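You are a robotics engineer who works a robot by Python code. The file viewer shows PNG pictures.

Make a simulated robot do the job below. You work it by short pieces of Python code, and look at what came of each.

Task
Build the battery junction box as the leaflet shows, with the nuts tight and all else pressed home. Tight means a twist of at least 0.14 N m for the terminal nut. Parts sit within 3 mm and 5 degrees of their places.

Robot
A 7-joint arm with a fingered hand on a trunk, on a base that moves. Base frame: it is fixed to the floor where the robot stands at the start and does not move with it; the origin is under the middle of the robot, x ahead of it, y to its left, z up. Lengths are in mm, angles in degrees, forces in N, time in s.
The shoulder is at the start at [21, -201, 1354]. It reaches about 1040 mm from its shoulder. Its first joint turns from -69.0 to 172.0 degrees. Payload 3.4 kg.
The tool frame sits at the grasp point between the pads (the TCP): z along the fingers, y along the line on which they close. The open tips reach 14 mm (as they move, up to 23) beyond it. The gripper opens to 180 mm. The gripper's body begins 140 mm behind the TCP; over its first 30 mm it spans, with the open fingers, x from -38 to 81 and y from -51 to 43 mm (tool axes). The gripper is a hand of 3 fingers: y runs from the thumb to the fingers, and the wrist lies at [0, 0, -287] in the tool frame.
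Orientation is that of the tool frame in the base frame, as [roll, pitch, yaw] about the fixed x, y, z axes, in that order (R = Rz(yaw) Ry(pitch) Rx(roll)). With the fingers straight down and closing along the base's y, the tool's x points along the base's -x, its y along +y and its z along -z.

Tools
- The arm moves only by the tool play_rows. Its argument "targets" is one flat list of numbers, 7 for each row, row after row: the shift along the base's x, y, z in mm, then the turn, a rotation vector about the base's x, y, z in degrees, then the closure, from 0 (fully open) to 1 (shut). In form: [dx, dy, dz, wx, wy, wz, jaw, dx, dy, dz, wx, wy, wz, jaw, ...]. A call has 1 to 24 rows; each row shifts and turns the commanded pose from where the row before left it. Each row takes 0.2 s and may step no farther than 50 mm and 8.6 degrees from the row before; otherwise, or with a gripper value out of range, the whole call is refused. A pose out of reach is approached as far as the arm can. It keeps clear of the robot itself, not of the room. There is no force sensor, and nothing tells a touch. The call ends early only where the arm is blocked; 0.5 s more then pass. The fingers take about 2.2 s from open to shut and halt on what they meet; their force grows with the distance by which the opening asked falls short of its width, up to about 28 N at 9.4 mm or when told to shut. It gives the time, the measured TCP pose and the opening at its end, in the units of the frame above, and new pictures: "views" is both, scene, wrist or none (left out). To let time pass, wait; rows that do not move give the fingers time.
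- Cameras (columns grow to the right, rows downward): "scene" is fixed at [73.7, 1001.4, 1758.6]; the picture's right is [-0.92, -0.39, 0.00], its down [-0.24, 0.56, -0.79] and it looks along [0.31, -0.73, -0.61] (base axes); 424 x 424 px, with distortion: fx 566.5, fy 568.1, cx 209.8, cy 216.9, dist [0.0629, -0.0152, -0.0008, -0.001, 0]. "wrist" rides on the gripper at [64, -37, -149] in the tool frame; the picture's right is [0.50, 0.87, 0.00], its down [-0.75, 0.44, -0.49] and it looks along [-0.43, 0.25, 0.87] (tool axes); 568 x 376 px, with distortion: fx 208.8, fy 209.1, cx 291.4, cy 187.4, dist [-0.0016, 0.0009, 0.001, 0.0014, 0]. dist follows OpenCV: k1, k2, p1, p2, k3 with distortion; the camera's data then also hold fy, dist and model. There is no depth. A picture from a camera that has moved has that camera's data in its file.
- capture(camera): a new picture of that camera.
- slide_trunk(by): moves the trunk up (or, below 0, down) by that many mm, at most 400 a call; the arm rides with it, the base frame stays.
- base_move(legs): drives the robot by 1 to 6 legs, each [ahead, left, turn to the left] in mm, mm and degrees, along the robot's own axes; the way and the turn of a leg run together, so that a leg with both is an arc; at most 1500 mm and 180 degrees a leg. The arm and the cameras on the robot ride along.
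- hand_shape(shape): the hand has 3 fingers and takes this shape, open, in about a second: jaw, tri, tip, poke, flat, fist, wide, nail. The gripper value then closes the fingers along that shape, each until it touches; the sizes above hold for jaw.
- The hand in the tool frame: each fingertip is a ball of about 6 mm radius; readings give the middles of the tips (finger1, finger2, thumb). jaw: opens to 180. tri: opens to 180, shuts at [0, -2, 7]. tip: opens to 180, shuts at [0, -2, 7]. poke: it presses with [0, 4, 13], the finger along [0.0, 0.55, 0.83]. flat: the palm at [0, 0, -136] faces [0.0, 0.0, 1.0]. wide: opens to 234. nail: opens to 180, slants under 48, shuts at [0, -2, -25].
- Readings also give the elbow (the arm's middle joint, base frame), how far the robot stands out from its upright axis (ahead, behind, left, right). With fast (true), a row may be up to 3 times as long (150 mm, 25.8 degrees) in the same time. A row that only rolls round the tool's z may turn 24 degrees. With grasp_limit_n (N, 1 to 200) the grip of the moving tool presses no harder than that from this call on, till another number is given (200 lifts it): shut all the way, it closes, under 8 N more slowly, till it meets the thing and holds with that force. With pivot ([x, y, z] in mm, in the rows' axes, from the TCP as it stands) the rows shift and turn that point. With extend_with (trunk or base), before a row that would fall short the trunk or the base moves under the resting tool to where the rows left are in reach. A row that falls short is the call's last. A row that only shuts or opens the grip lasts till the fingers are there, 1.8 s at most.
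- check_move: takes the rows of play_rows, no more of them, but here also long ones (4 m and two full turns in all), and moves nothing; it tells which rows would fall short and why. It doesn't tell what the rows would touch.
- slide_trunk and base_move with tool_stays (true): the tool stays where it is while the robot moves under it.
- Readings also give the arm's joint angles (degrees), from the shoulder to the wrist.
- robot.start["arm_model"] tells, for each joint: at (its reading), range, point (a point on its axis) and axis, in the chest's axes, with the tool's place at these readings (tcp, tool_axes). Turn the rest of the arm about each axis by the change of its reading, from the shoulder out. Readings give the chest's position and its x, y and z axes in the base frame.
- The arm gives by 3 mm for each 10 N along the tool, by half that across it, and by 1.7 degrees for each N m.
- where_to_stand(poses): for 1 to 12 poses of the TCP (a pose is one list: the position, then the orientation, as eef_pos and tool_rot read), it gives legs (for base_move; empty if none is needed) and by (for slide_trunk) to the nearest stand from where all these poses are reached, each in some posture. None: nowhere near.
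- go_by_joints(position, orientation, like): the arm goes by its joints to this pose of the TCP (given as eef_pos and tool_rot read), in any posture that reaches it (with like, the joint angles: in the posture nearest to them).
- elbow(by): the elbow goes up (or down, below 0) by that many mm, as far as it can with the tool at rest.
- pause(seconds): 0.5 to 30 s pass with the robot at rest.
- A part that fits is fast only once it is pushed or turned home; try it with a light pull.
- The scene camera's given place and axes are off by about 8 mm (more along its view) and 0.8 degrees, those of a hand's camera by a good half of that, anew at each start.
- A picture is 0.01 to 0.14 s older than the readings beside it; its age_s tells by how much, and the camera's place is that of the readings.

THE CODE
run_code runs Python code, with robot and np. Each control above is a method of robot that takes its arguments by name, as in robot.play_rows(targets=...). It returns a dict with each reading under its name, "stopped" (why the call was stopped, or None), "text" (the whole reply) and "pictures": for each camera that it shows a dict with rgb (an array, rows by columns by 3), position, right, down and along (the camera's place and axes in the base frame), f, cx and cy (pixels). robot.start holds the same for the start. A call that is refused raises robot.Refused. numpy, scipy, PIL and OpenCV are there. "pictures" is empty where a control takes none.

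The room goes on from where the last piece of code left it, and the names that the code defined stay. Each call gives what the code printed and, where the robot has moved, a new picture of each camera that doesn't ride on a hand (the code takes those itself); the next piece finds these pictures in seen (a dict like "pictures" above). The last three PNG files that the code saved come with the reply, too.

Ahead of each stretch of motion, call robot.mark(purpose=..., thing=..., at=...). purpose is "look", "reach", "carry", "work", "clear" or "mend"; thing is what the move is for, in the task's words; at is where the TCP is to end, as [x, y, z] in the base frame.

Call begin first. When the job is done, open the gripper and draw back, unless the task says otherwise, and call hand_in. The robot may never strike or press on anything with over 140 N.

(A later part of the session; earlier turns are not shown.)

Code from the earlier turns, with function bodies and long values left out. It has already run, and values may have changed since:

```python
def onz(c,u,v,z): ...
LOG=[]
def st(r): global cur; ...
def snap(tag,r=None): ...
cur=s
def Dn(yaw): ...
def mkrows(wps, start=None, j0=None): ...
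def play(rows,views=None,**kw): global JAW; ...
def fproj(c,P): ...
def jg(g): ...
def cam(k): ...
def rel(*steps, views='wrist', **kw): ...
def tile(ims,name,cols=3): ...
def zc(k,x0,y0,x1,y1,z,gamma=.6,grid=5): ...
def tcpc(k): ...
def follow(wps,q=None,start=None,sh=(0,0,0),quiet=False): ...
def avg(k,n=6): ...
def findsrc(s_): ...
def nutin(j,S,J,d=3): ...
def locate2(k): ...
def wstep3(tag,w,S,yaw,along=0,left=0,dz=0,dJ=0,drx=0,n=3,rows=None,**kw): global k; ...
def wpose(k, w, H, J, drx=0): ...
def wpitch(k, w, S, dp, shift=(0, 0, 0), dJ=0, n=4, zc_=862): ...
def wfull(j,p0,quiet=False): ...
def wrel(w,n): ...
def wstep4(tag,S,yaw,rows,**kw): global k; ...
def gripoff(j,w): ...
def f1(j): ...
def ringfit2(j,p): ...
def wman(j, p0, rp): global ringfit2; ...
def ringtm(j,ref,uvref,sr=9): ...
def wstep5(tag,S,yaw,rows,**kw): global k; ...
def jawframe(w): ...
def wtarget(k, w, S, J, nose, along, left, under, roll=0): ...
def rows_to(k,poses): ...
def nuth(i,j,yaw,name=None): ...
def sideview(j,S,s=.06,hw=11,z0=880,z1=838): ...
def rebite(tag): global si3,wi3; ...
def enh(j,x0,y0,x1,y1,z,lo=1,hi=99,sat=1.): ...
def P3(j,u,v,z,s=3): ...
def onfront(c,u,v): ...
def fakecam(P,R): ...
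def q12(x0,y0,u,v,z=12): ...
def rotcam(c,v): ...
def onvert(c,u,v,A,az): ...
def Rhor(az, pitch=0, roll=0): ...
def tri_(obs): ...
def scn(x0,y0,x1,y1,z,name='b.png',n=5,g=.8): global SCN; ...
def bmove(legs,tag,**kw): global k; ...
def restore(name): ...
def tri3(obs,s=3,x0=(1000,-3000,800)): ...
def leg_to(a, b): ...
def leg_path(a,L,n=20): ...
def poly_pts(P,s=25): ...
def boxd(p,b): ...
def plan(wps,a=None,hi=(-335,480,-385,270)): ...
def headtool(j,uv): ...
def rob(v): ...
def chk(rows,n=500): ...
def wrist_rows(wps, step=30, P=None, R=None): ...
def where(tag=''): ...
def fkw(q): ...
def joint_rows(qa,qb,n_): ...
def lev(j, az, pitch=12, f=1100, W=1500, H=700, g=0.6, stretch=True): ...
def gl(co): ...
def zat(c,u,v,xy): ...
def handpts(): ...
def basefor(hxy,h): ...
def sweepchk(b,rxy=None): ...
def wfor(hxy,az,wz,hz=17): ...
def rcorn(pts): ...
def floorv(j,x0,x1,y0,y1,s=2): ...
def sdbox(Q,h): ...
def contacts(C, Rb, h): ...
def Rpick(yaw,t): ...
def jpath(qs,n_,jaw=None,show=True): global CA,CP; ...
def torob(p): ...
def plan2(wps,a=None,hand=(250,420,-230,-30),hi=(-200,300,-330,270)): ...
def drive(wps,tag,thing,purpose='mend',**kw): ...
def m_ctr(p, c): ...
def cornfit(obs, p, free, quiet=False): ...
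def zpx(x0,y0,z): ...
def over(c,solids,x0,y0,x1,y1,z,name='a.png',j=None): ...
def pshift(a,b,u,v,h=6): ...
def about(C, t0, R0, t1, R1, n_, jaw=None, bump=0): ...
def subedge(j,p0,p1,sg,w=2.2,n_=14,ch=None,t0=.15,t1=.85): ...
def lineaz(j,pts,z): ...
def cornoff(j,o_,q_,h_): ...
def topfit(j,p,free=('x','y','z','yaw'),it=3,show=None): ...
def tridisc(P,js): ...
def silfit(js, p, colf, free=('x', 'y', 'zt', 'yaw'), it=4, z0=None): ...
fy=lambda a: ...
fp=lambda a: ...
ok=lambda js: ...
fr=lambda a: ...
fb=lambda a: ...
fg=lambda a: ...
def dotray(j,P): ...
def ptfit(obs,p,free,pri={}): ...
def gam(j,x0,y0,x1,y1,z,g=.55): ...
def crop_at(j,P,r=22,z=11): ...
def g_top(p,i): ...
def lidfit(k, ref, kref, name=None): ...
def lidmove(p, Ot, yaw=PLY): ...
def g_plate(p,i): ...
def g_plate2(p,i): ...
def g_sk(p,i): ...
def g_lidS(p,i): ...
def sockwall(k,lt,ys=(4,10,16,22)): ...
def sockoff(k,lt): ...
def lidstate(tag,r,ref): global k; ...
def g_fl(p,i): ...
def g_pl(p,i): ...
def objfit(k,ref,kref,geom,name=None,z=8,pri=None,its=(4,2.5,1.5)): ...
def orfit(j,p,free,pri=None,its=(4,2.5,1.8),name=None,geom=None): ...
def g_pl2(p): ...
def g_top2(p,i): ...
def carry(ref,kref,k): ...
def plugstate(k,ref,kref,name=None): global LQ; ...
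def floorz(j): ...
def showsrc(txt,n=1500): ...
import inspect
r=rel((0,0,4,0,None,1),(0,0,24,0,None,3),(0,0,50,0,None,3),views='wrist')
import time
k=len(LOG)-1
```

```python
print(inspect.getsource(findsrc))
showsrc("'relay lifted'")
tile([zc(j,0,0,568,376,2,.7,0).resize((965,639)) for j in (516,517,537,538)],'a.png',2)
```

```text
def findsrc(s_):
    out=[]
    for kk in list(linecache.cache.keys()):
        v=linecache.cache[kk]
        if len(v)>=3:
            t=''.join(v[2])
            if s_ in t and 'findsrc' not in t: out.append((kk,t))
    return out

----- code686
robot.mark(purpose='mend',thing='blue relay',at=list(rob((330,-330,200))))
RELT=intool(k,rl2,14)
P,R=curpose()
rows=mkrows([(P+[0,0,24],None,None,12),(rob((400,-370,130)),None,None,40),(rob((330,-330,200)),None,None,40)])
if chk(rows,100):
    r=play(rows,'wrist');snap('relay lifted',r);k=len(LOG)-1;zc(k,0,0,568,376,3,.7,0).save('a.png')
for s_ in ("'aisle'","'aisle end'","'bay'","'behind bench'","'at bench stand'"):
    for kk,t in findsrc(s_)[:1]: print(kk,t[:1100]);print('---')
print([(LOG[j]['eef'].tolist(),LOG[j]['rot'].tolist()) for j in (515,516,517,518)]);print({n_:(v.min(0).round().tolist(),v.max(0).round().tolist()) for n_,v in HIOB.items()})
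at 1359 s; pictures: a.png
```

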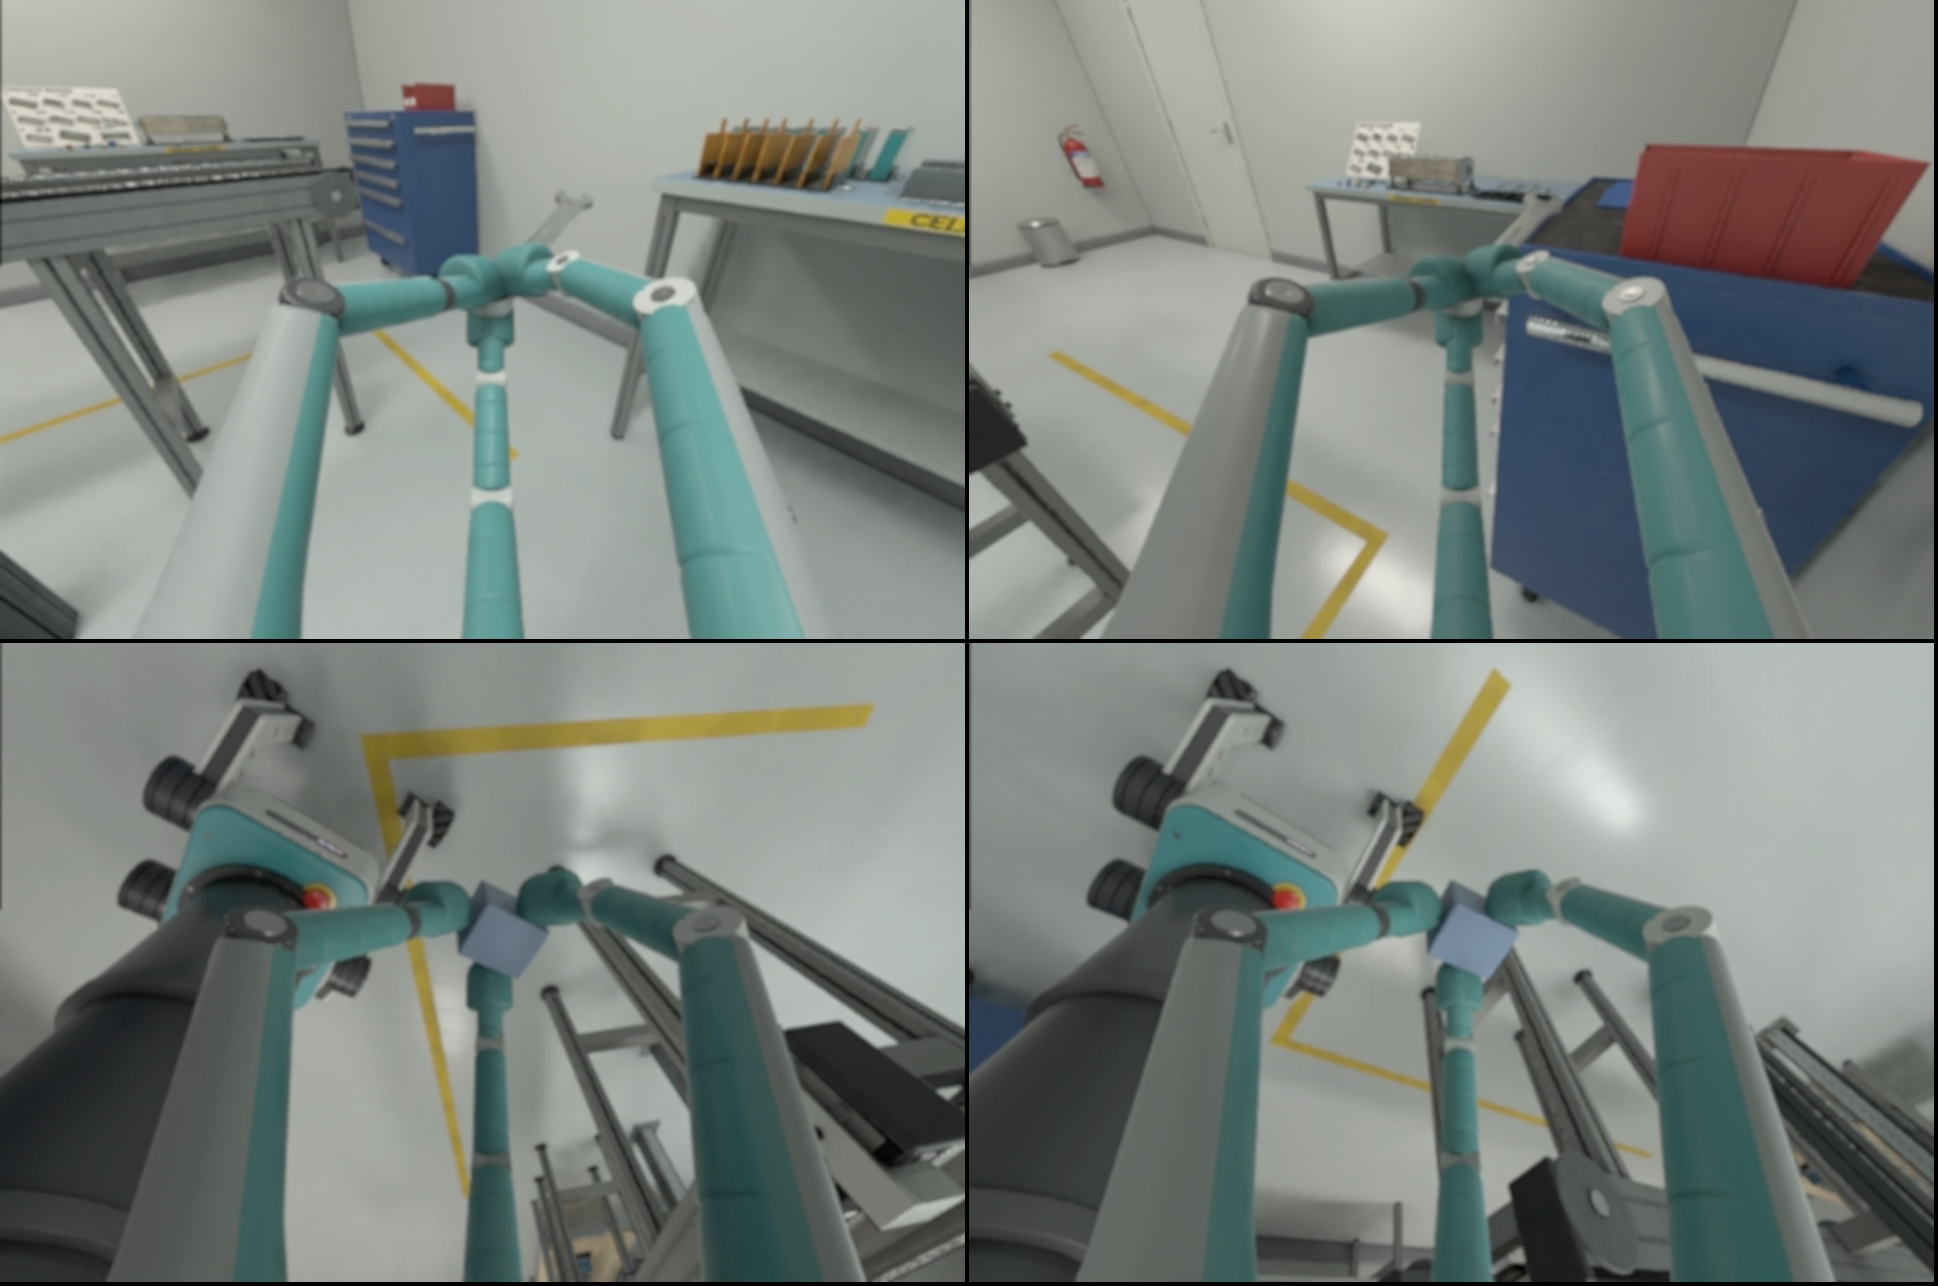

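```python
Pt=rob((315,-60,830))
robot.mark(purpose="mend",thing="wrench",at=[float(x) for x in Pt])
r=robot.slide_trunk(by=400);st(r);print(r['trunk travel left (down, up)'],r['stands out'])
if not r['stopped']:
    r=robot.slide_trunk(by=130);st(r);print(r['trunk travel left (down, up)'],r['stands out'],r['elbow'])
CP=np.array(cur['chest position'],float);CA=np.array(cur['chest axes']).T
q=follow([('t',Pt,Dn(307.5))]);print(torob(fkw(q)[2][3]))
snap('wrench trunk up');k=len(LOG)-1;avg(k,3);tile([zc(j,190,30,370,270,3,.7,0) for j in (k-1,k)],'a.png',2)
```

```text
t 1364.0 pos [1872.8, 443.6, 458.2] rot [180.0, 0.1, -52.4] gap 5.3 stop None q [12.2, 14.4, -47.2, 64.7, 20.0, -63.6, -27.3]
   tips [[16.6, 8.9, -24.5], [-4.3, 1.9, -24.6], [0.0, -5.4, -26.5]]
[-404.0, 138.0] [495.0, 280.0, 261.0, 363.0]
t 1366.0 pos [1871.2, 443.5, 588.6] rot [180.0, 0.1, -52.4] gap 5.3 stop None q [11.2, 12.8, -44.5, 63.4, 18.6, -63.8, -29.3]
   tips [[16.6, 8.9, -24.5], [-4.3, 1.9, -24.6], [0.0, -5.4, -26.5]]
[-534.0, 8.0] [495.0, 280.0, 261.0, 353.0] [2185.7, 407.8, 1061.7]
  t            [  -2.   16.  -45.  118.   10. -105.  -15.] err 0.0
[  30. -277. 1053.]
pic 653 wrench trunk up [1940.3  413.9  738.2]
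at 1366 s; pictures: scene, a.png
```

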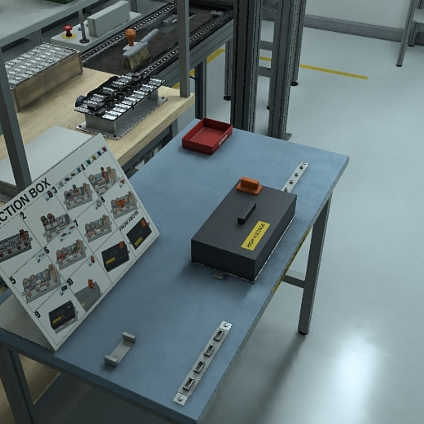

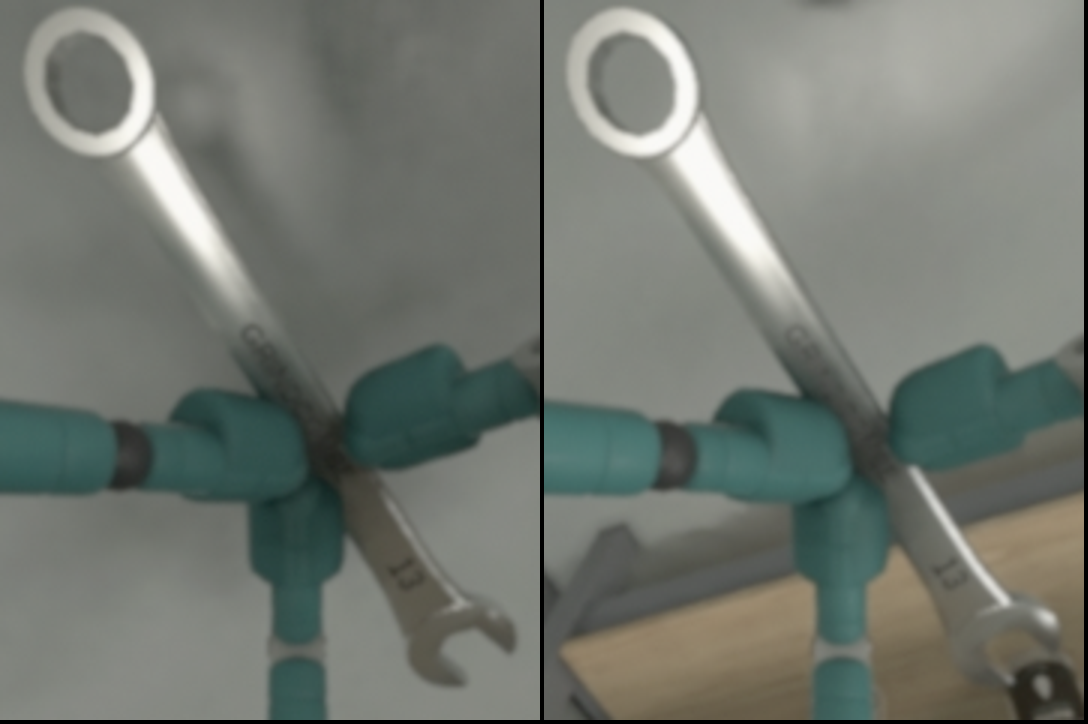

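```python
rows=mkrows([(Pt,Dn(307.5),None,30)])
if chk(rows,60):
    r=play(rows);print(r['stands out'],r['elbow'])
HB=(220,410,-160,40)
_=plan2([(2230,-500,268),(2230,-1600,268),(2200,-2350,262),(1950,-2915,228),(1508,-3200,209),(1130,-3295,176),(810,-3165,137),(480,-2755,125),(80,-2150,120),(-230,-1200,92),(-260,-400,80),(-200,-60,10)],hand=HB,hi=(-200,300,-370,270))
```

```text
10 every row is in reach
fingertips at the last pose, as now be
t 1369.5 pos [1916.2, 312.0, 831.4] rot [-179.8, -0.4, -52.5] gap 5.3 stop None q [-1.3, 14.7, -45.7, 117.9, 9.8, -106.5, -14.6]
   tips [[16.6, 8.9, -24.5], [-4.3, 1.9, -24.6], [0.0, -5.4, -26.5]]
[397.0, 280.0, 261.0, 355.0] [2266.5, 380.1, 1052.2]
[316. 671. 115.] -> [2230. -500.  268.] [('hand:bench', 10), ('bench', 125), ('hand:conv', 334), ('^wall2', 443)]
[1099.   38.    0.] -> [ 2230. -1600.   268.] [('far table', 373), ('bench', 448), ('hand:far table', 472), ('conv', 486)]
[750.  35.  -6.] -> [ 2200. -2350.   262.] [('far table', 266), ('hand:far table', 467), ('conv', 521), ('hand:conv', 562)]
[627.  12. -34.] -> [ 1950. -2915.   228.] [('cart', 210), ('conv', 213), ('hand:conv', 217), ('hand:cart', 219)]
[526. -52. -19.] -> [ 1508. -3200.   209.] [('conv', 51), ('cart', 92), ('hand:conv', 149), ('^red box', 175)]
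[395.  11. -33.] -> [ 1130. -3295.   176.] [('conv', 51), ('cart', 94), ('^red box', 203), ('hand:conv', 226)]
[352.   9. -39.] -> [  810. -3165.   137.] [('conv', 102), ('table', 116), ('hand:table', 201), ('hand:conv', 211)]
[527. -20. -12.] -> [  480. -2755.   125.] [('conv', 98), ('table', 135), ('^post', 143), ('hand:conv', 241)]
[725.  12.  -5.] -> [   80. -2150.   120.] [('^post', 142), ('conv', 178), ('table', 178), ('post', 297)]
[1009.   36.  -28.] -> [ -230. -1200.    92.] [('^post', 259), ('post', 350), ('hand:work', 413), ('work', 465)]
[797.  86. -12.] -> [-260. -400.   80.] [('work', 296), ('hand:work', 327), ('hand:side', 609), ('^post2', 654)]
[301. 211. -70.] -> [-200.  -60.   10.] [('hand:work', 61), ('work', 207), ('side', 407), ('hand:side', 445)]
at 1369 s; pictures: scene
```

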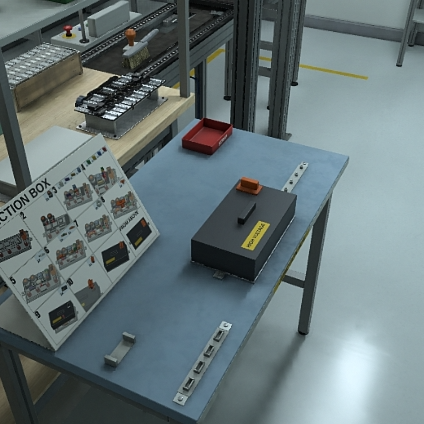

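```python
KW=dict(hand=HB,hi=(-200,300,-370,270))
W1=[(2320,-60,215),(2270,-600,268),(2230,-1600,268),(2200,-2350,262)]
L=plan2(W1,**KW)
```

```text
[-142.  201.   62.] -> [2320.  -60.  215.] [('hand:bench', 171), ('bench', 256), ('^wall2', 443), ('bin', 449)]
[517. 222.  53.] -> [2270. -600.  268.] [('hand:bench', 301), ('bench', 354), ('hand:conv', 446), ('bin', 449)]
[1001.   -5.    0.] -> [ 2230. -1600.   268.] [('far table', 373), ('hand:far table', 472), ('bench', 495), ('conv', 521)]
[750.  35.  -6.] -> [ 2200. -2350.   262.] [('far table', 266), ('hand:far table', 467), ('conv', 521), ('hand:conv', 562)]
at 1369 s; pictures: none, as the robot has not moved
```

```python
r=drive(W1,'wrench back aisle','wrench',**KW)
```

```text
[-142.  201.   62.] -> [2320.  -60.  215.] [('hand:bench', 171), ('bench', 256), ('^wall2', 443), ('bin', 449)]
[517. 222.  53.] -> [2270. -600.  268.] [('hand:bench', 301), ('bench', 354), ('hand:conv', 446), ('bin', 449)]
[1001.   -5.    0.] -> [ 2230. -1600.   268.] [('far table', 373), ('hand:far table', 472), ('bench', 495), ('conv', 521)]
[750.  35.  -6.] -> [ 2200. -2350.   262.] [('far table', 266), ('hand:far table', 467), ('conv', 521), ('hand:conv', 562)]
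t 1383.8 pos [2150.1, -2641.1, 831.4] rot [-180.0, -0.3, 57.5] gap 5.4 stop None q [-1.5, 14.9, -45.6, 118.1, 9.8, -106.3, -14.7]
   tips [[15.9, 9.2, -25.3], [-4.3, 1.9, -24.6], [0.0, -5.4, -26.5]]
[2243.1, -2334.6, -96.7] [397.0, 289.0, 270.0, 356.0] []
pic 654 wrench back aisle [ 2153.9 -2568.5   981.3]
at 1384 s; pictures: scene, a.png
```

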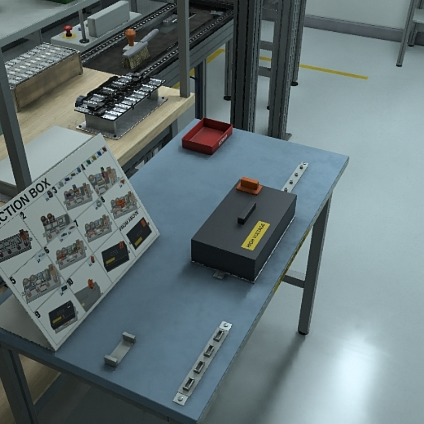

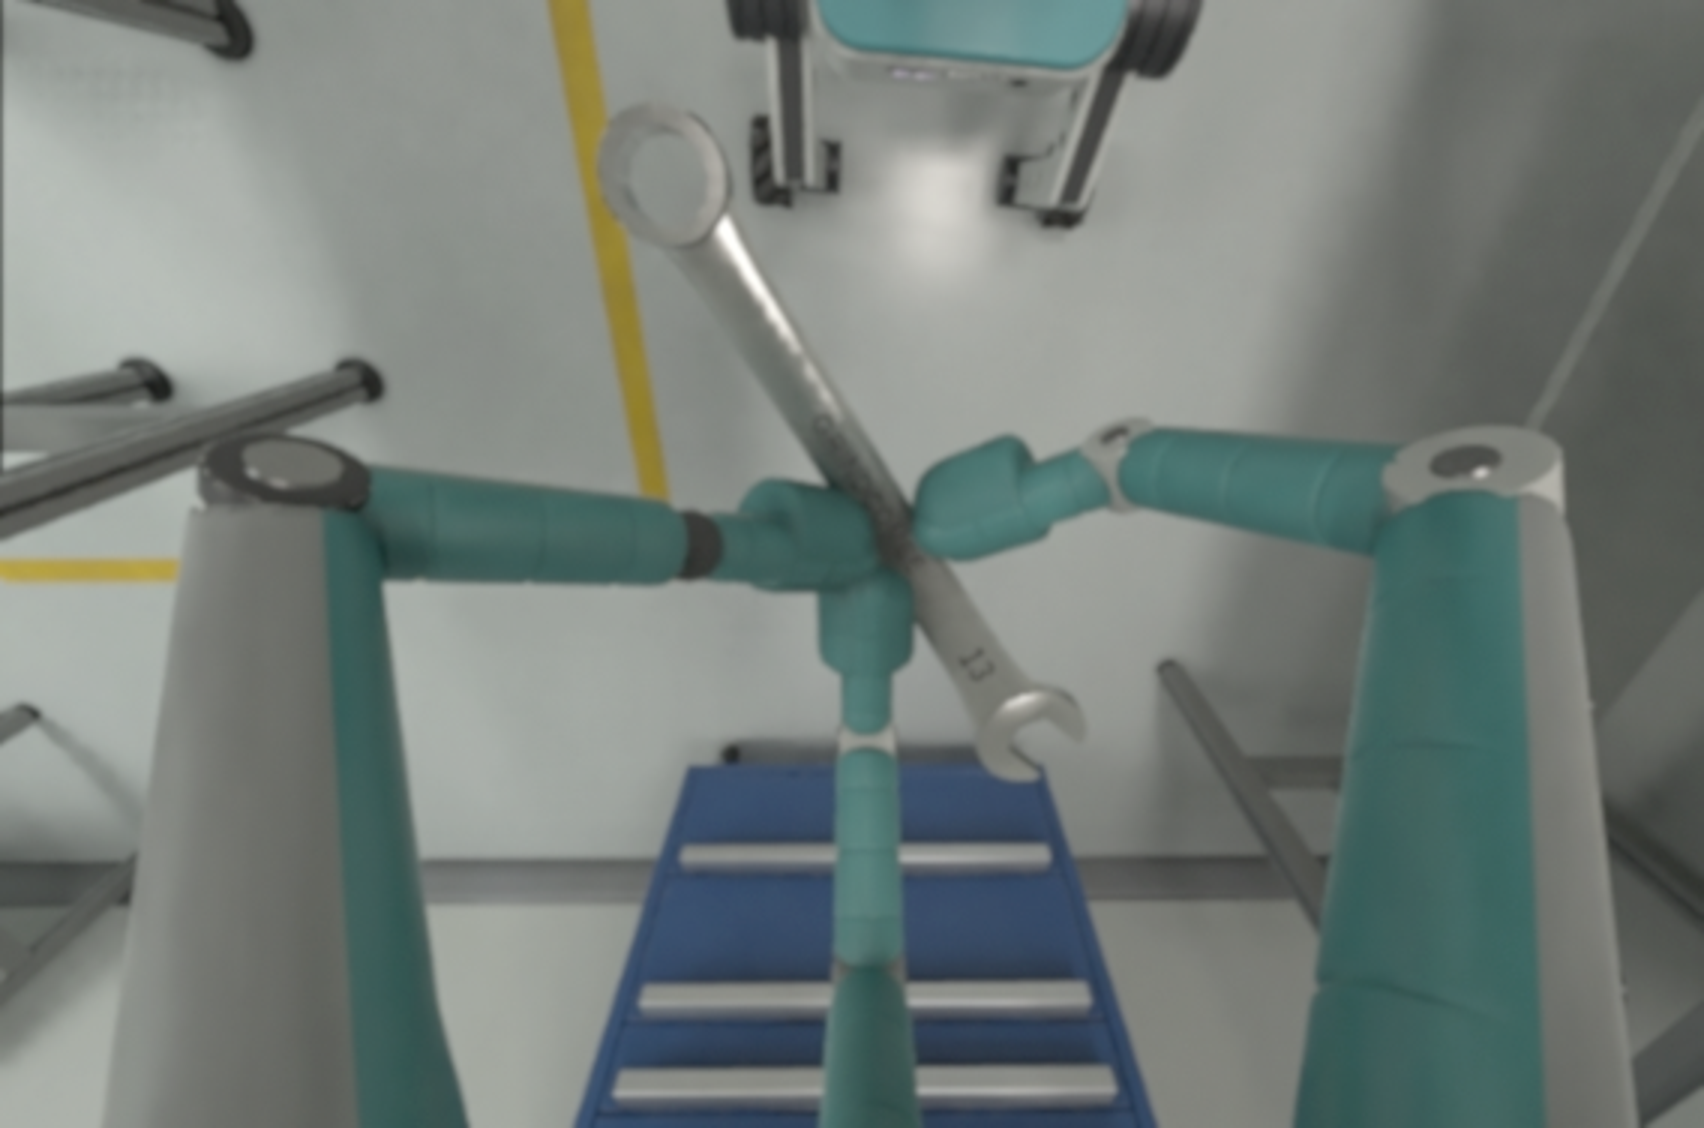

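```python
r=drive([(1950,-2915,228)],'wrench before gap','wrench',**KW)
if not r['stopped']: r=drive([(1508,-3197,209),(1130,-3295,176)],'wrench through gap','wrench',**KW)
```

```text
[660. -28. -35.] -> [ 1950. -2915.  -132.] [('cart', 210), ('conv', 213), ('hand:conv', 217), ('hand:cart', 219)]
t 1387.8 pos [1708.2, -3122.4, 830.6] rot [-180.0, -0.3, 23.5] gap 5.4 stop None q [-1.4, 14.8, -45.7, 118.0, 9.8, -106.3, -14.7]
   tips [[15.9, 9.2, -25.3], [-4.3, 1.9, -24.6], [0.0, -5.4, -26.5]]
[1957.9, -2925.9, -130.8] [397.0, 287.0, 257.0, 355.0] []
pic 655 wrench before gap [ 1750.9 -3063.6   980.7]
[523. -74. -20.] -> [ 1508. -3197.  -151.] [('conv', 48), ('cart', 81), ('hand:conv', 159), ('^red box', 164)]
[396.  14. -33.] -> [ 1130. -3295.  -184.] [('conv', 48), ('cart', 95), ('^red box', 205), ('hand:conv', 226)]
t 1393.2 pos [819.5, -3212.2, 830.8] rot [180.0, -0.4, -29.6] gap 5.4 stop None q [-1.5, 14.9, -45.7, 118.1, 9.8, -106.3, -14.7]
   tips [[15.9, 9.2, -25.3], [-4.3, 1.9, -24.6], [0.0, -5.4, -26.5]]
[1131.1, -3291.9, 176.2] [397.0, 280.0, 270.0, 356.0] []
pic 656 wrench through gap [  892.3 -3210.8   981.1]
at 1393 s; pictures: scene, a.png
```

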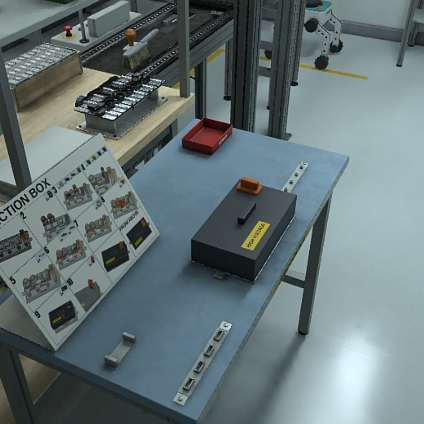

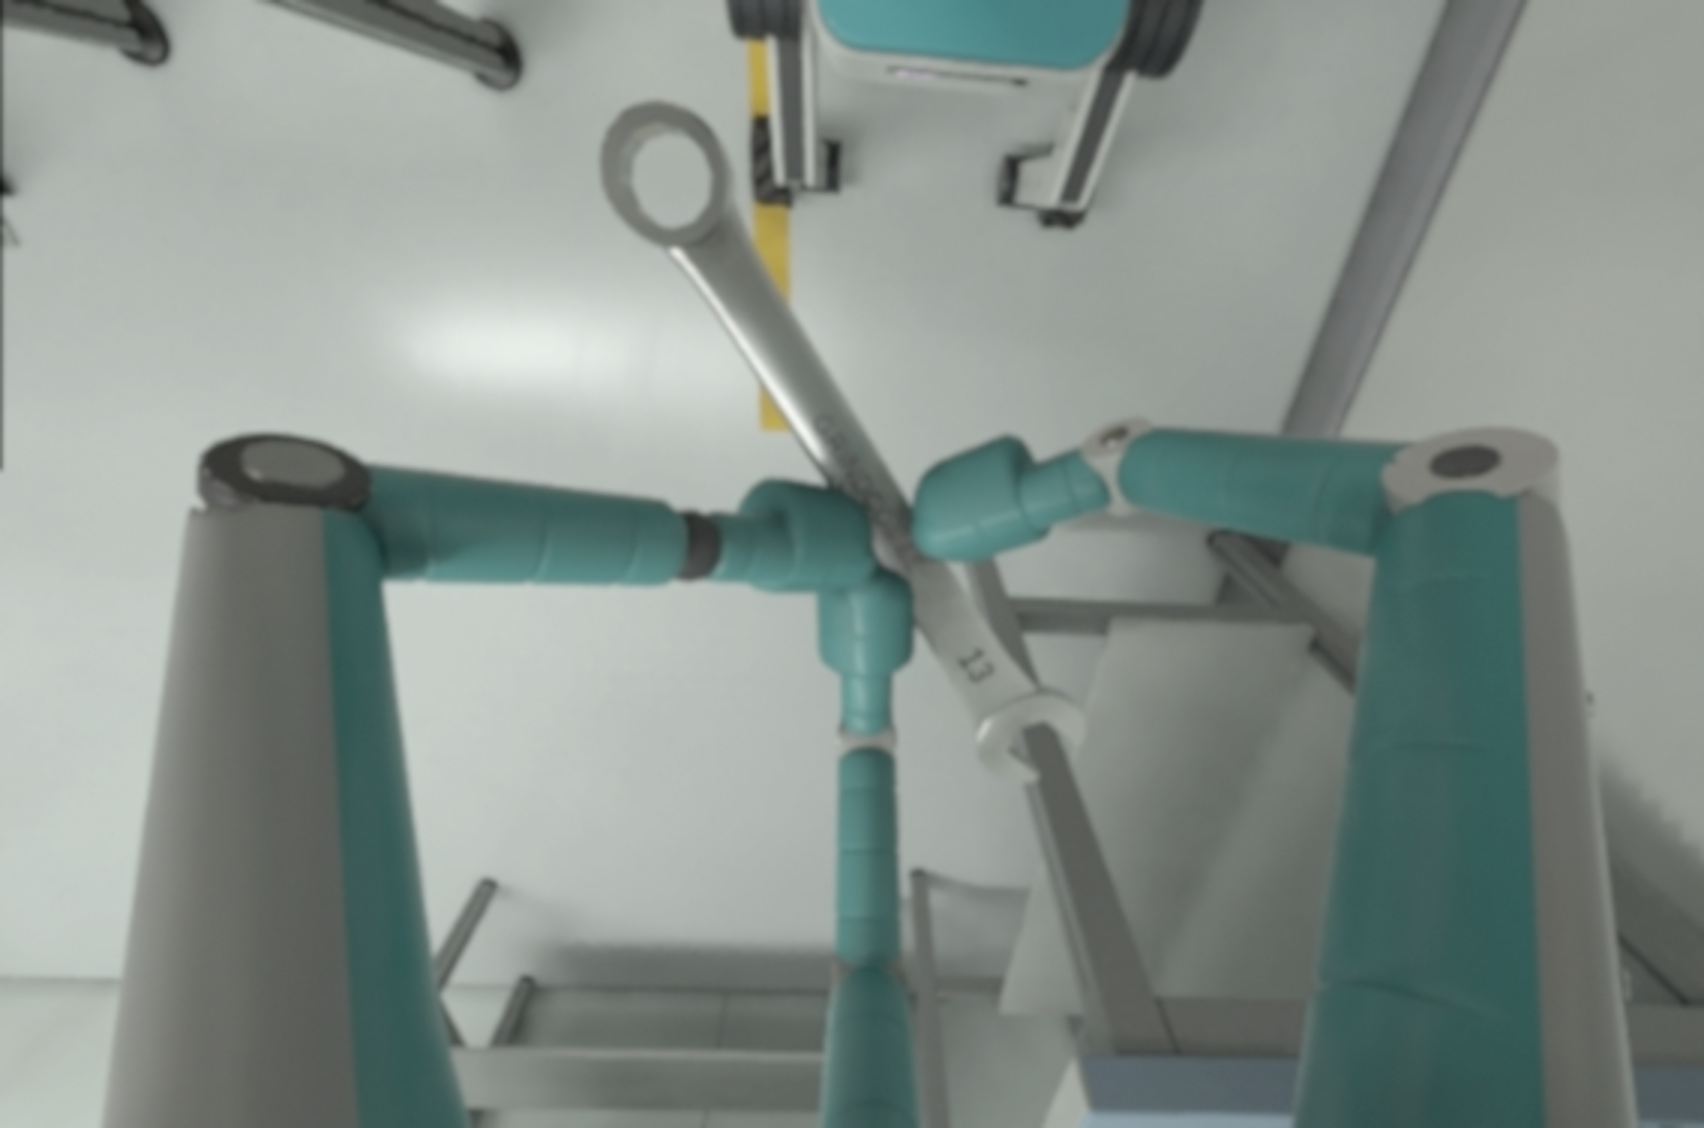

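```python
r=drive([(810,-3165,137),(480,-2755,125),(80,-2150,118)],'wrench past table','wrench',**KW)
_=plan2([(-230,-1200,92),(-170,-470,40)],**KW)
```

```text
[352.  11. -39.] -> [  810. -3165.   137.] [('conv', 102), ('table', 116), ('hand:table', 202), ('hand:conv', 210)]
[527. -20. -12.] -> [  480. -2755.   125.] [('conv', 98), ('table', 135), ('^post', 143), ('hand:conv', 241)]
[725.  25.  -7.] -> [   80. -2150.   118.] [('^post', 143), ('conv', 178), ('table', 178), ('post', 298)]
t 1401.7 pos [-39.8, -1869.3, 831.8] rot [180.0, -0.3, -86.3] gap 5.4 stop None q [-1.5, 14.9, -45.6, 118.1, 9.8, -106.3, -14.7]
   tips [[15.9, 9.2, -25.3], [-4.3, 1.9, -24.6], [0.0, -5.4, -26.5]]
[65.0, -2173.5, 119.5] [396.0, 275.0, 259.0, 356.0] []
pic 657 wrench past table [    1.3 -1931.3   981.2]
[1027.   20.  -28.] -> [ -230. -1200.    92.] [('^post', 274), ('post', 369), ('hand:work', 413), ('work', 465)]
[716. 251. -52.] -> [-170. -470.   40.] [('hand:work', 41), ('work', 124), ('^post2', 654), ('hand:side', 694)]
at 1402 s; pictures: scene, a.png
```

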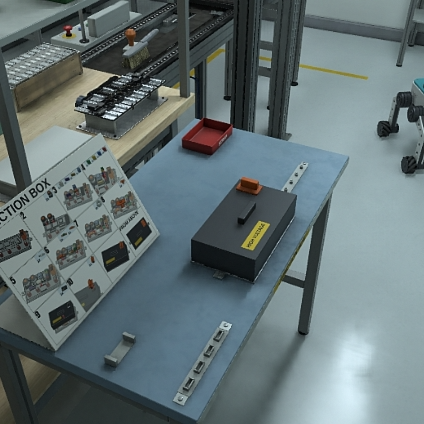

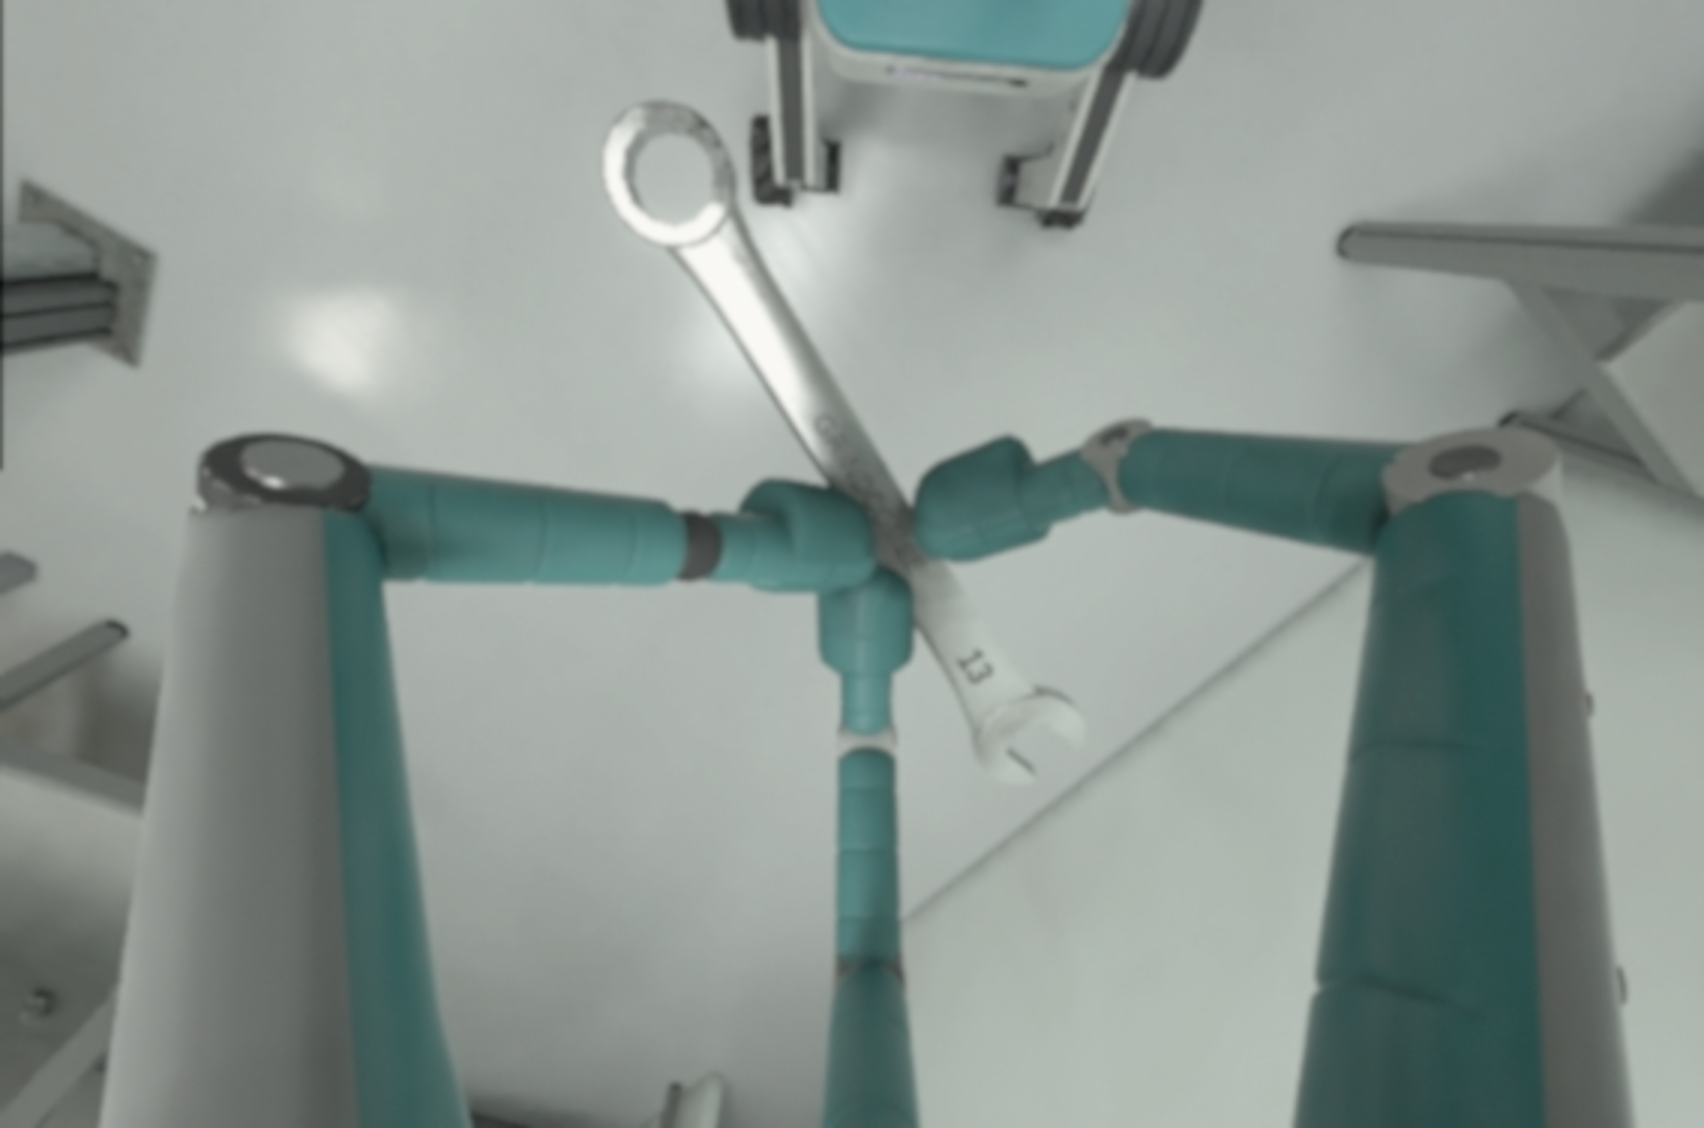

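```python
r=drive([(-220,-1200,92)],'wrench aisle','wrench',**KW)
if not r['stopped']: r=drive([(-175,-470,42)],'wrench at table','wrench',**KW)
CP=np.array(cur['chest position'],float);CA=np.array(cur['chest axes']).T
print(torob((338,-376,0)));q=follow([('over',(338,-376,838),Dn(217.2)),('lay',(338,-376,802),Dn(217.2))])
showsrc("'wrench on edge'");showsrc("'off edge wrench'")
```

```text
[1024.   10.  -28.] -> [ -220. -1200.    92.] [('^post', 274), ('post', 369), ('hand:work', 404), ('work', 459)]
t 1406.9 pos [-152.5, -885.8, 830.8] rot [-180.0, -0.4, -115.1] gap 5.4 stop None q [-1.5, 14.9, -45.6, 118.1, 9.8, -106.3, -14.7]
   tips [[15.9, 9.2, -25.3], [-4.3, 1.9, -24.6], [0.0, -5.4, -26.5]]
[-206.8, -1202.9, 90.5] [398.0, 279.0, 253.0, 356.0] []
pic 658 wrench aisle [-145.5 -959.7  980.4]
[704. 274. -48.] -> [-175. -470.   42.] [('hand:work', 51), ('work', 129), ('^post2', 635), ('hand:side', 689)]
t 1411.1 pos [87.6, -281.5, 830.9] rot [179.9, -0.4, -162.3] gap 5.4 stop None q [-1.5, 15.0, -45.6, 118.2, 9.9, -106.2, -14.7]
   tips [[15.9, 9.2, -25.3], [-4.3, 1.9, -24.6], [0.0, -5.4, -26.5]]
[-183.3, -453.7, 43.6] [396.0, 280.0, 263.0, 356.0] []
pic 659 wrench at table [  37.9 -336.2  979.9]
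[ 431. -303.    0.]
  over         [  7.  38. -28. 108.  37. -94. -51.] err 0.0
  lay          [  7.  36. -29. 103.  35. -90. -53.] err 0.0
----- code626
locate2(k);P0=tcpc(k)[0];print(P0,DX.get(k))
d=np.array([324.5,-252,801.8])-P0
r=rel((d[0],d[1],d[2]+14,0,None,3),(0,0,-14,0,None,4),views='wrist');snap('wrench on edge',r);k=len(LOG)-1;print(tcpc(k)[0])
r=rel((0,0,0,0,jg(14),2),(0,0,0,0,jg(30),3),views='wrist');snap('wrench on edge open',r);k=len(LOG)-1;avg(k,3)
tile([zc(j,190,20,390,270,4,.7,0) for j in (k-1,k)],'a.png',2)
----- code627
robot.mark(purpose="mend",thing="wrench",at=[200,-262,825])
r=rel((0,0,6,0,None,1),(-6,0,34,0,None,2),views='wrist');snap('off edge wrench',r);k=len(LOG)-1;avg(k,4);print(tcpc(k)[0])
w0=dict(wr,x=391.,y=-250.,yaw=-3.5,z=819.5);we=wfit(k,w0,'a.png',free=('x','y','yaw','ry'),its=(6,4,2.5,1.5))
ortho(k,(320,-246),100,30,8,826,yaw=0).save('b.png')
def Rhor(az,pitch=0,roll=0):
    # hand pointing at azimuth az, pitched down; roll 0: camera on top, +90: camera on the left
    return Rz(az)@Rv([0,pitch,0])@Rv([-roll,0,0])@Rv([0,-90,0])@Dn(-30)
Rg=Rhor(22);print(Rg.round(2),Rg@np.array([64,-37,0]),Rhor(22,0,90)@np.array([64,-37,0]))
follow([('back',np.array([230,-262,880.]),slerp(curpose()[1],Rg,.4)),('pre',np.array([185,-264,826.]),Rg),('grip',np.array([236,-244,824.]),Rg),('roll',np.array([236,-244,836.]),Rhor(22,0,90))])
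at 1411 s; pictures: scene, a.png
```

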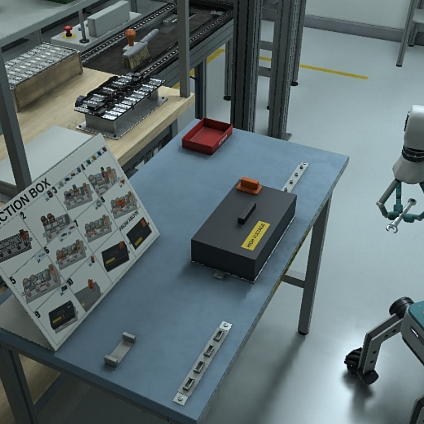

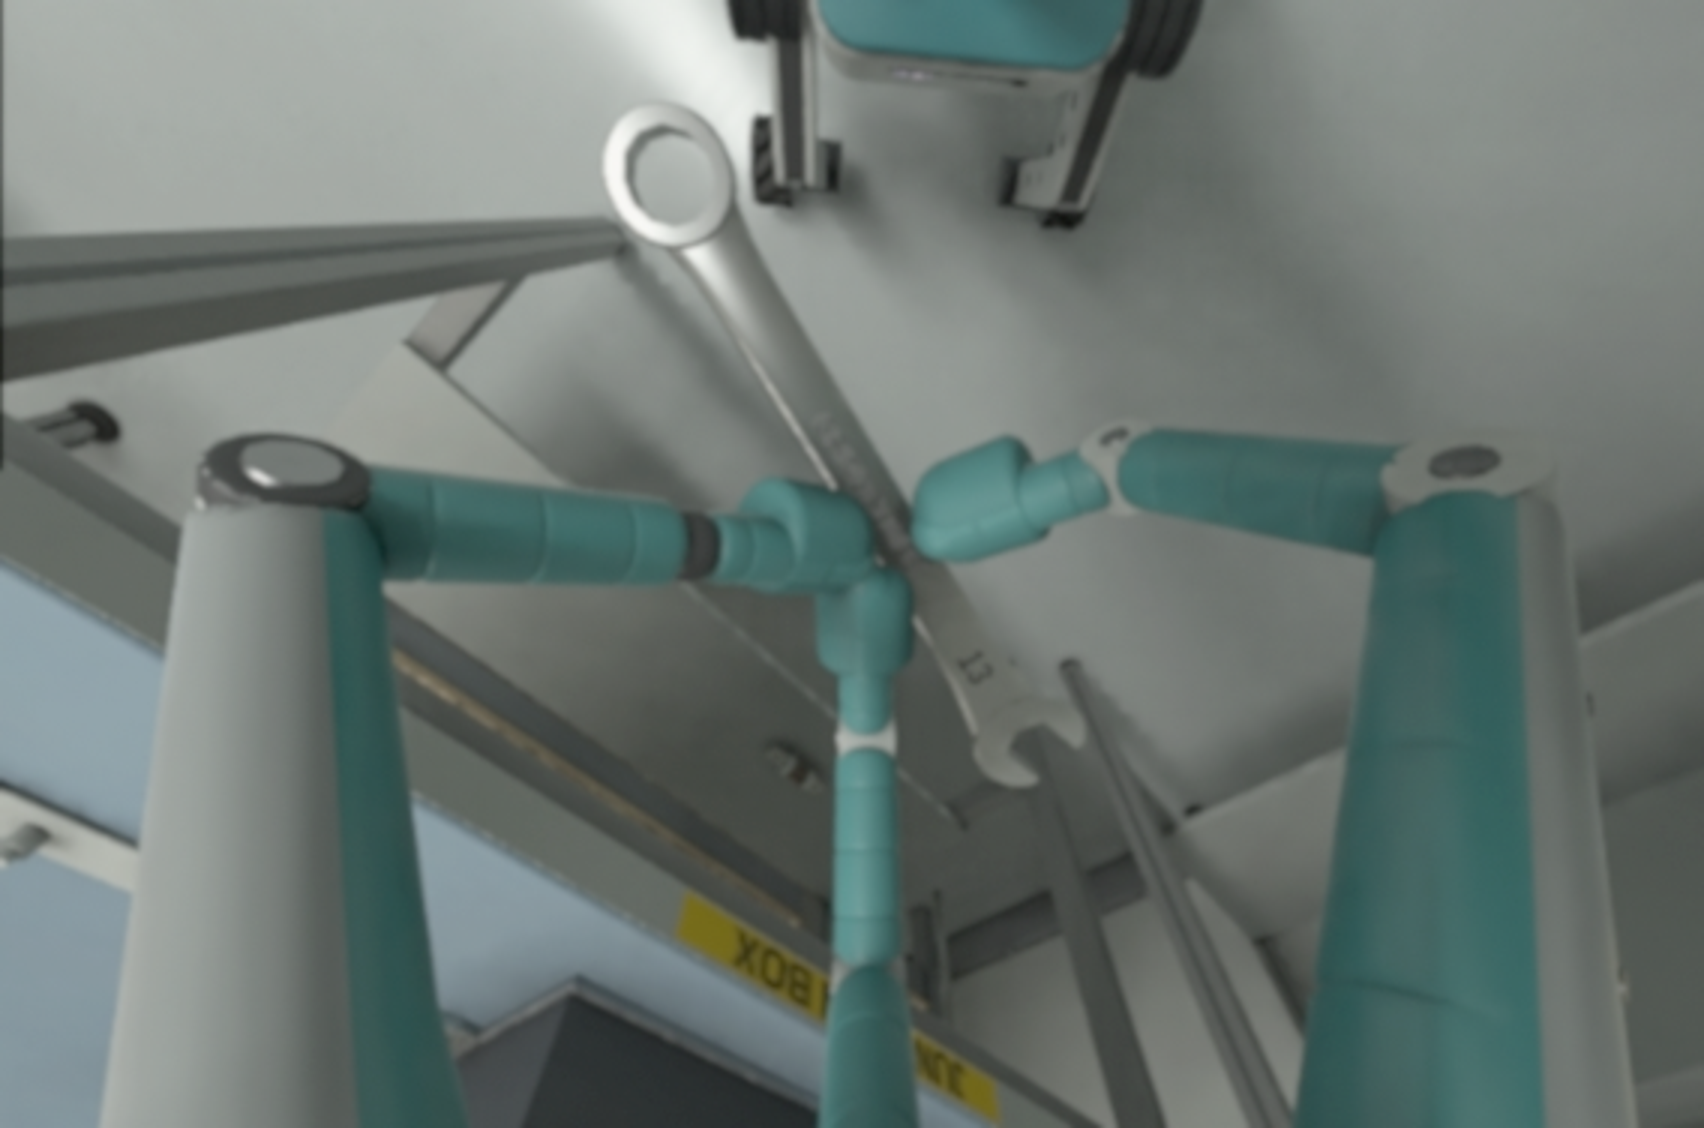

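```python
avg(659,8)
c=cam(659)
for z in (0,150,200,250,300): print(z,onz(c,265,255,z))
ims=[zc(659,235,230,295,280,14,.6,0)]
Pq=onz(c,265,255,200)
cand=[]
for j,l in enumerate(LOG):
    try: cc=cam(j)
    except Exception: continue
    d=Pq-cc['position']
    if d@cc['along']<=0: continue
    # line of sight must pass under the table's front edge
    t=(293-cc['position'][0])/d[0] if d[0]>0 else -1
    if cc['position'][0]<293 and cc['position'][2]+t*d[2]<770:
        uv=fproj(cc,Pq[None])[0]
        if 0<uv[0]<568 and 0<uv[1]<376: cand.append((j,l['tag'],uv.round().tolist()))
print(cand)
ims[0].save('a.png')
```

```text
0 [876.3 348.   -0. ]
150 [747.9 243.2 150. ]
200 [705.1 208.3 200. ]
250 [662.3 173.4 250. ]
300 [619.4 138.5 300. ]
[(38, 'low1', [318.0, 313.0]), (39, 'low2', [323.0, 222.0]), (499, 'low3', [168.0, 204.0]), (500, 'low4', [112.0, 211.0]), (510, 'before ring', [243.0, 230.0]), (511, 'round ring', [241.0, 234.0]), (512, 'ring gripped', [242.0, 234.0]), (513, 'ring lifted', [242.0, 238.0]), (514, 'ring lifted 3s', [242.0, 239.0]), (657, 'wrench past table', [15.0, 317.0]), (658, 'wrench aisle', [125.0, 287.0]), (659, 'wrench at table', [265.0, 255.0])]
at 1411 s; pictures: a.png
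```

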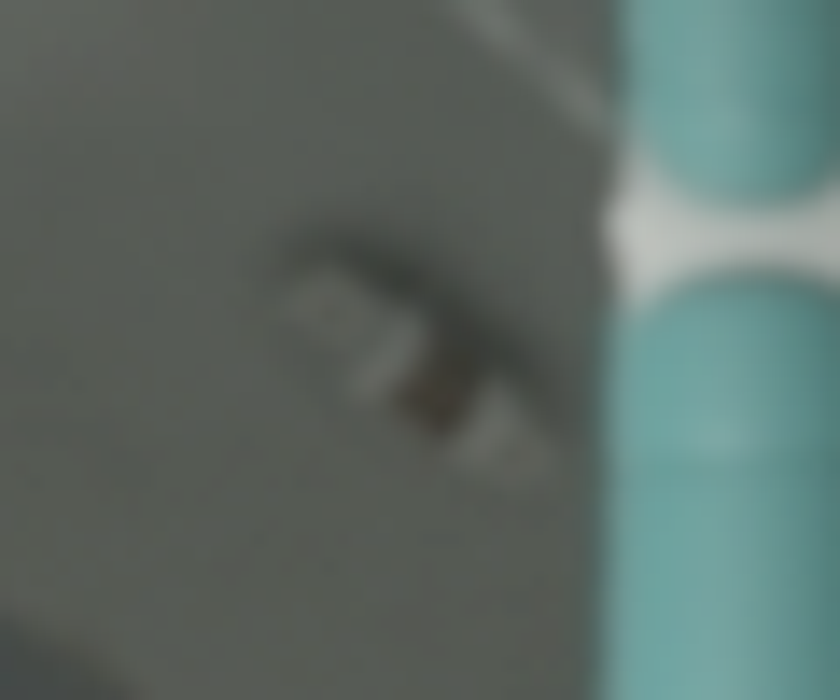

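```python
ims=[]
for j,(u,v) in [(38,(318,313)),(39,(323,222)),(499,(168,204)),(500,(112,211)),(510,(243,230)),(514,(242,239))]:
    x0=int(np.clip(u-75,0,568-150));y0=int(np.clip(v-60,0,376-120));ims.append(zc(j,x0,y0,x0+150,y0+120,4,.6,0))
tile(ims,'a.png',3)
for s_ in ('shelf',):
    for kk,t in findsrc(s_): print(kk,[l[:160] for l in t.split('\n') if s_ in l][:2])
print([(i,LOG[i]['tag']) for i in range(0,60)])
```

```text
code72 ["print('shelf front edge',tri([(cam(35),*f2(958,121)),(cam(34),*f2(510,357))]),'far corner',tri([(cam(35),*f2(1130,302)),(cam(34),*f2(372,432))]))"]
code610 ["for z in (100,130,160,200): print(z,'shelf corner 34',P3(34,765,540,z),P3(34,610,380,z),'back',P3(34,545,650,z),P3(34,385,550,z),'| 35',P3(35,1438,182,z),P3(35,"]
code614 ["for z in (250,300): print('table shelf front',P3(38,470,587,z),P3(38,1185,1025,z))"]
code644 ["print('shelf edge z243',[P3(k,u,v,243).tolist() for u,v in ((100,1110),(565,815),(835,650),(905,605))])", "for z in (1350,1400,1450): print('upper shelf',z,[P3(k,u,v,z).tolist() for u,v in ((120,0),(500,55),(800,92))])"]
code648 ["print('shelf corner',tri3({519:(1170,412),520:(1455,612)},x0=(1590,880,240)))", "print('shelf edge',P3(520,1455,612,243),P3(520,1655,0,243),P3(519,1182,0,243),'rail top',P3(520,1435,595,228),P3(520,1618,0,228))"]
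[(0, 'start'), (1, 'base'), (2, 'trunk'), (3, 'over base R'), (4, 'over base L'), (5, 'leaf R'), (6, 'over contB'), (7, 'at contB'), (8, 'grip contB'), (9, 'contB over pocket'), (10, 'contB in'), (11, 'contB pressed'), (12, 'contB pull'), (13, 'at contA'), (14, 'grip contA'), (15, 'contA over pocket'), (16, 'contA in'), (17, 'contA pressed'), (18, 'contA pull'), (19, 'over yel'), (20, 'grip yel'), (21, 'yel over pocket'), (22, 'yel at rim'), (23, 'yel in'), (24, 'yel in2'), (25, 'yel level'), (26, 'yel in3'), (27, 'yel press'), (28, 'yel press2'), (29, 'yel pull'), (30, 'over blue'), (31, 'grip blue'), (32, 'lost'), (33, 'lost2'), (34, 'search1'), (35, 'search2'), (36, 'pass plate'), (37, 'right side'), (38, 'low1'), (39, 'low2'), (40, 'pass cube'), (41, 'over pur'), (42, 'grip pur'), (43, 'pur over pocket'), (44, 'pur in'), (45, 'purple part pressed'), (46, 'purple part pull'), (47, 'over cube'), (48, 'at cube'), (49, 'grip cube'), (50, 'cube lifted'), (51, 'cube over pocket'), (52, 'cube at rim'), (53, 'cube leaned'), (54, 'cube foot in'), (55, 'cube deeper'), (56, 'cube unloaded'), (57, 'cube leaned more'), (58, 'cube sunk'), (59, 'cube sunk 2')]
at 1411 s; pictures: a.png
```

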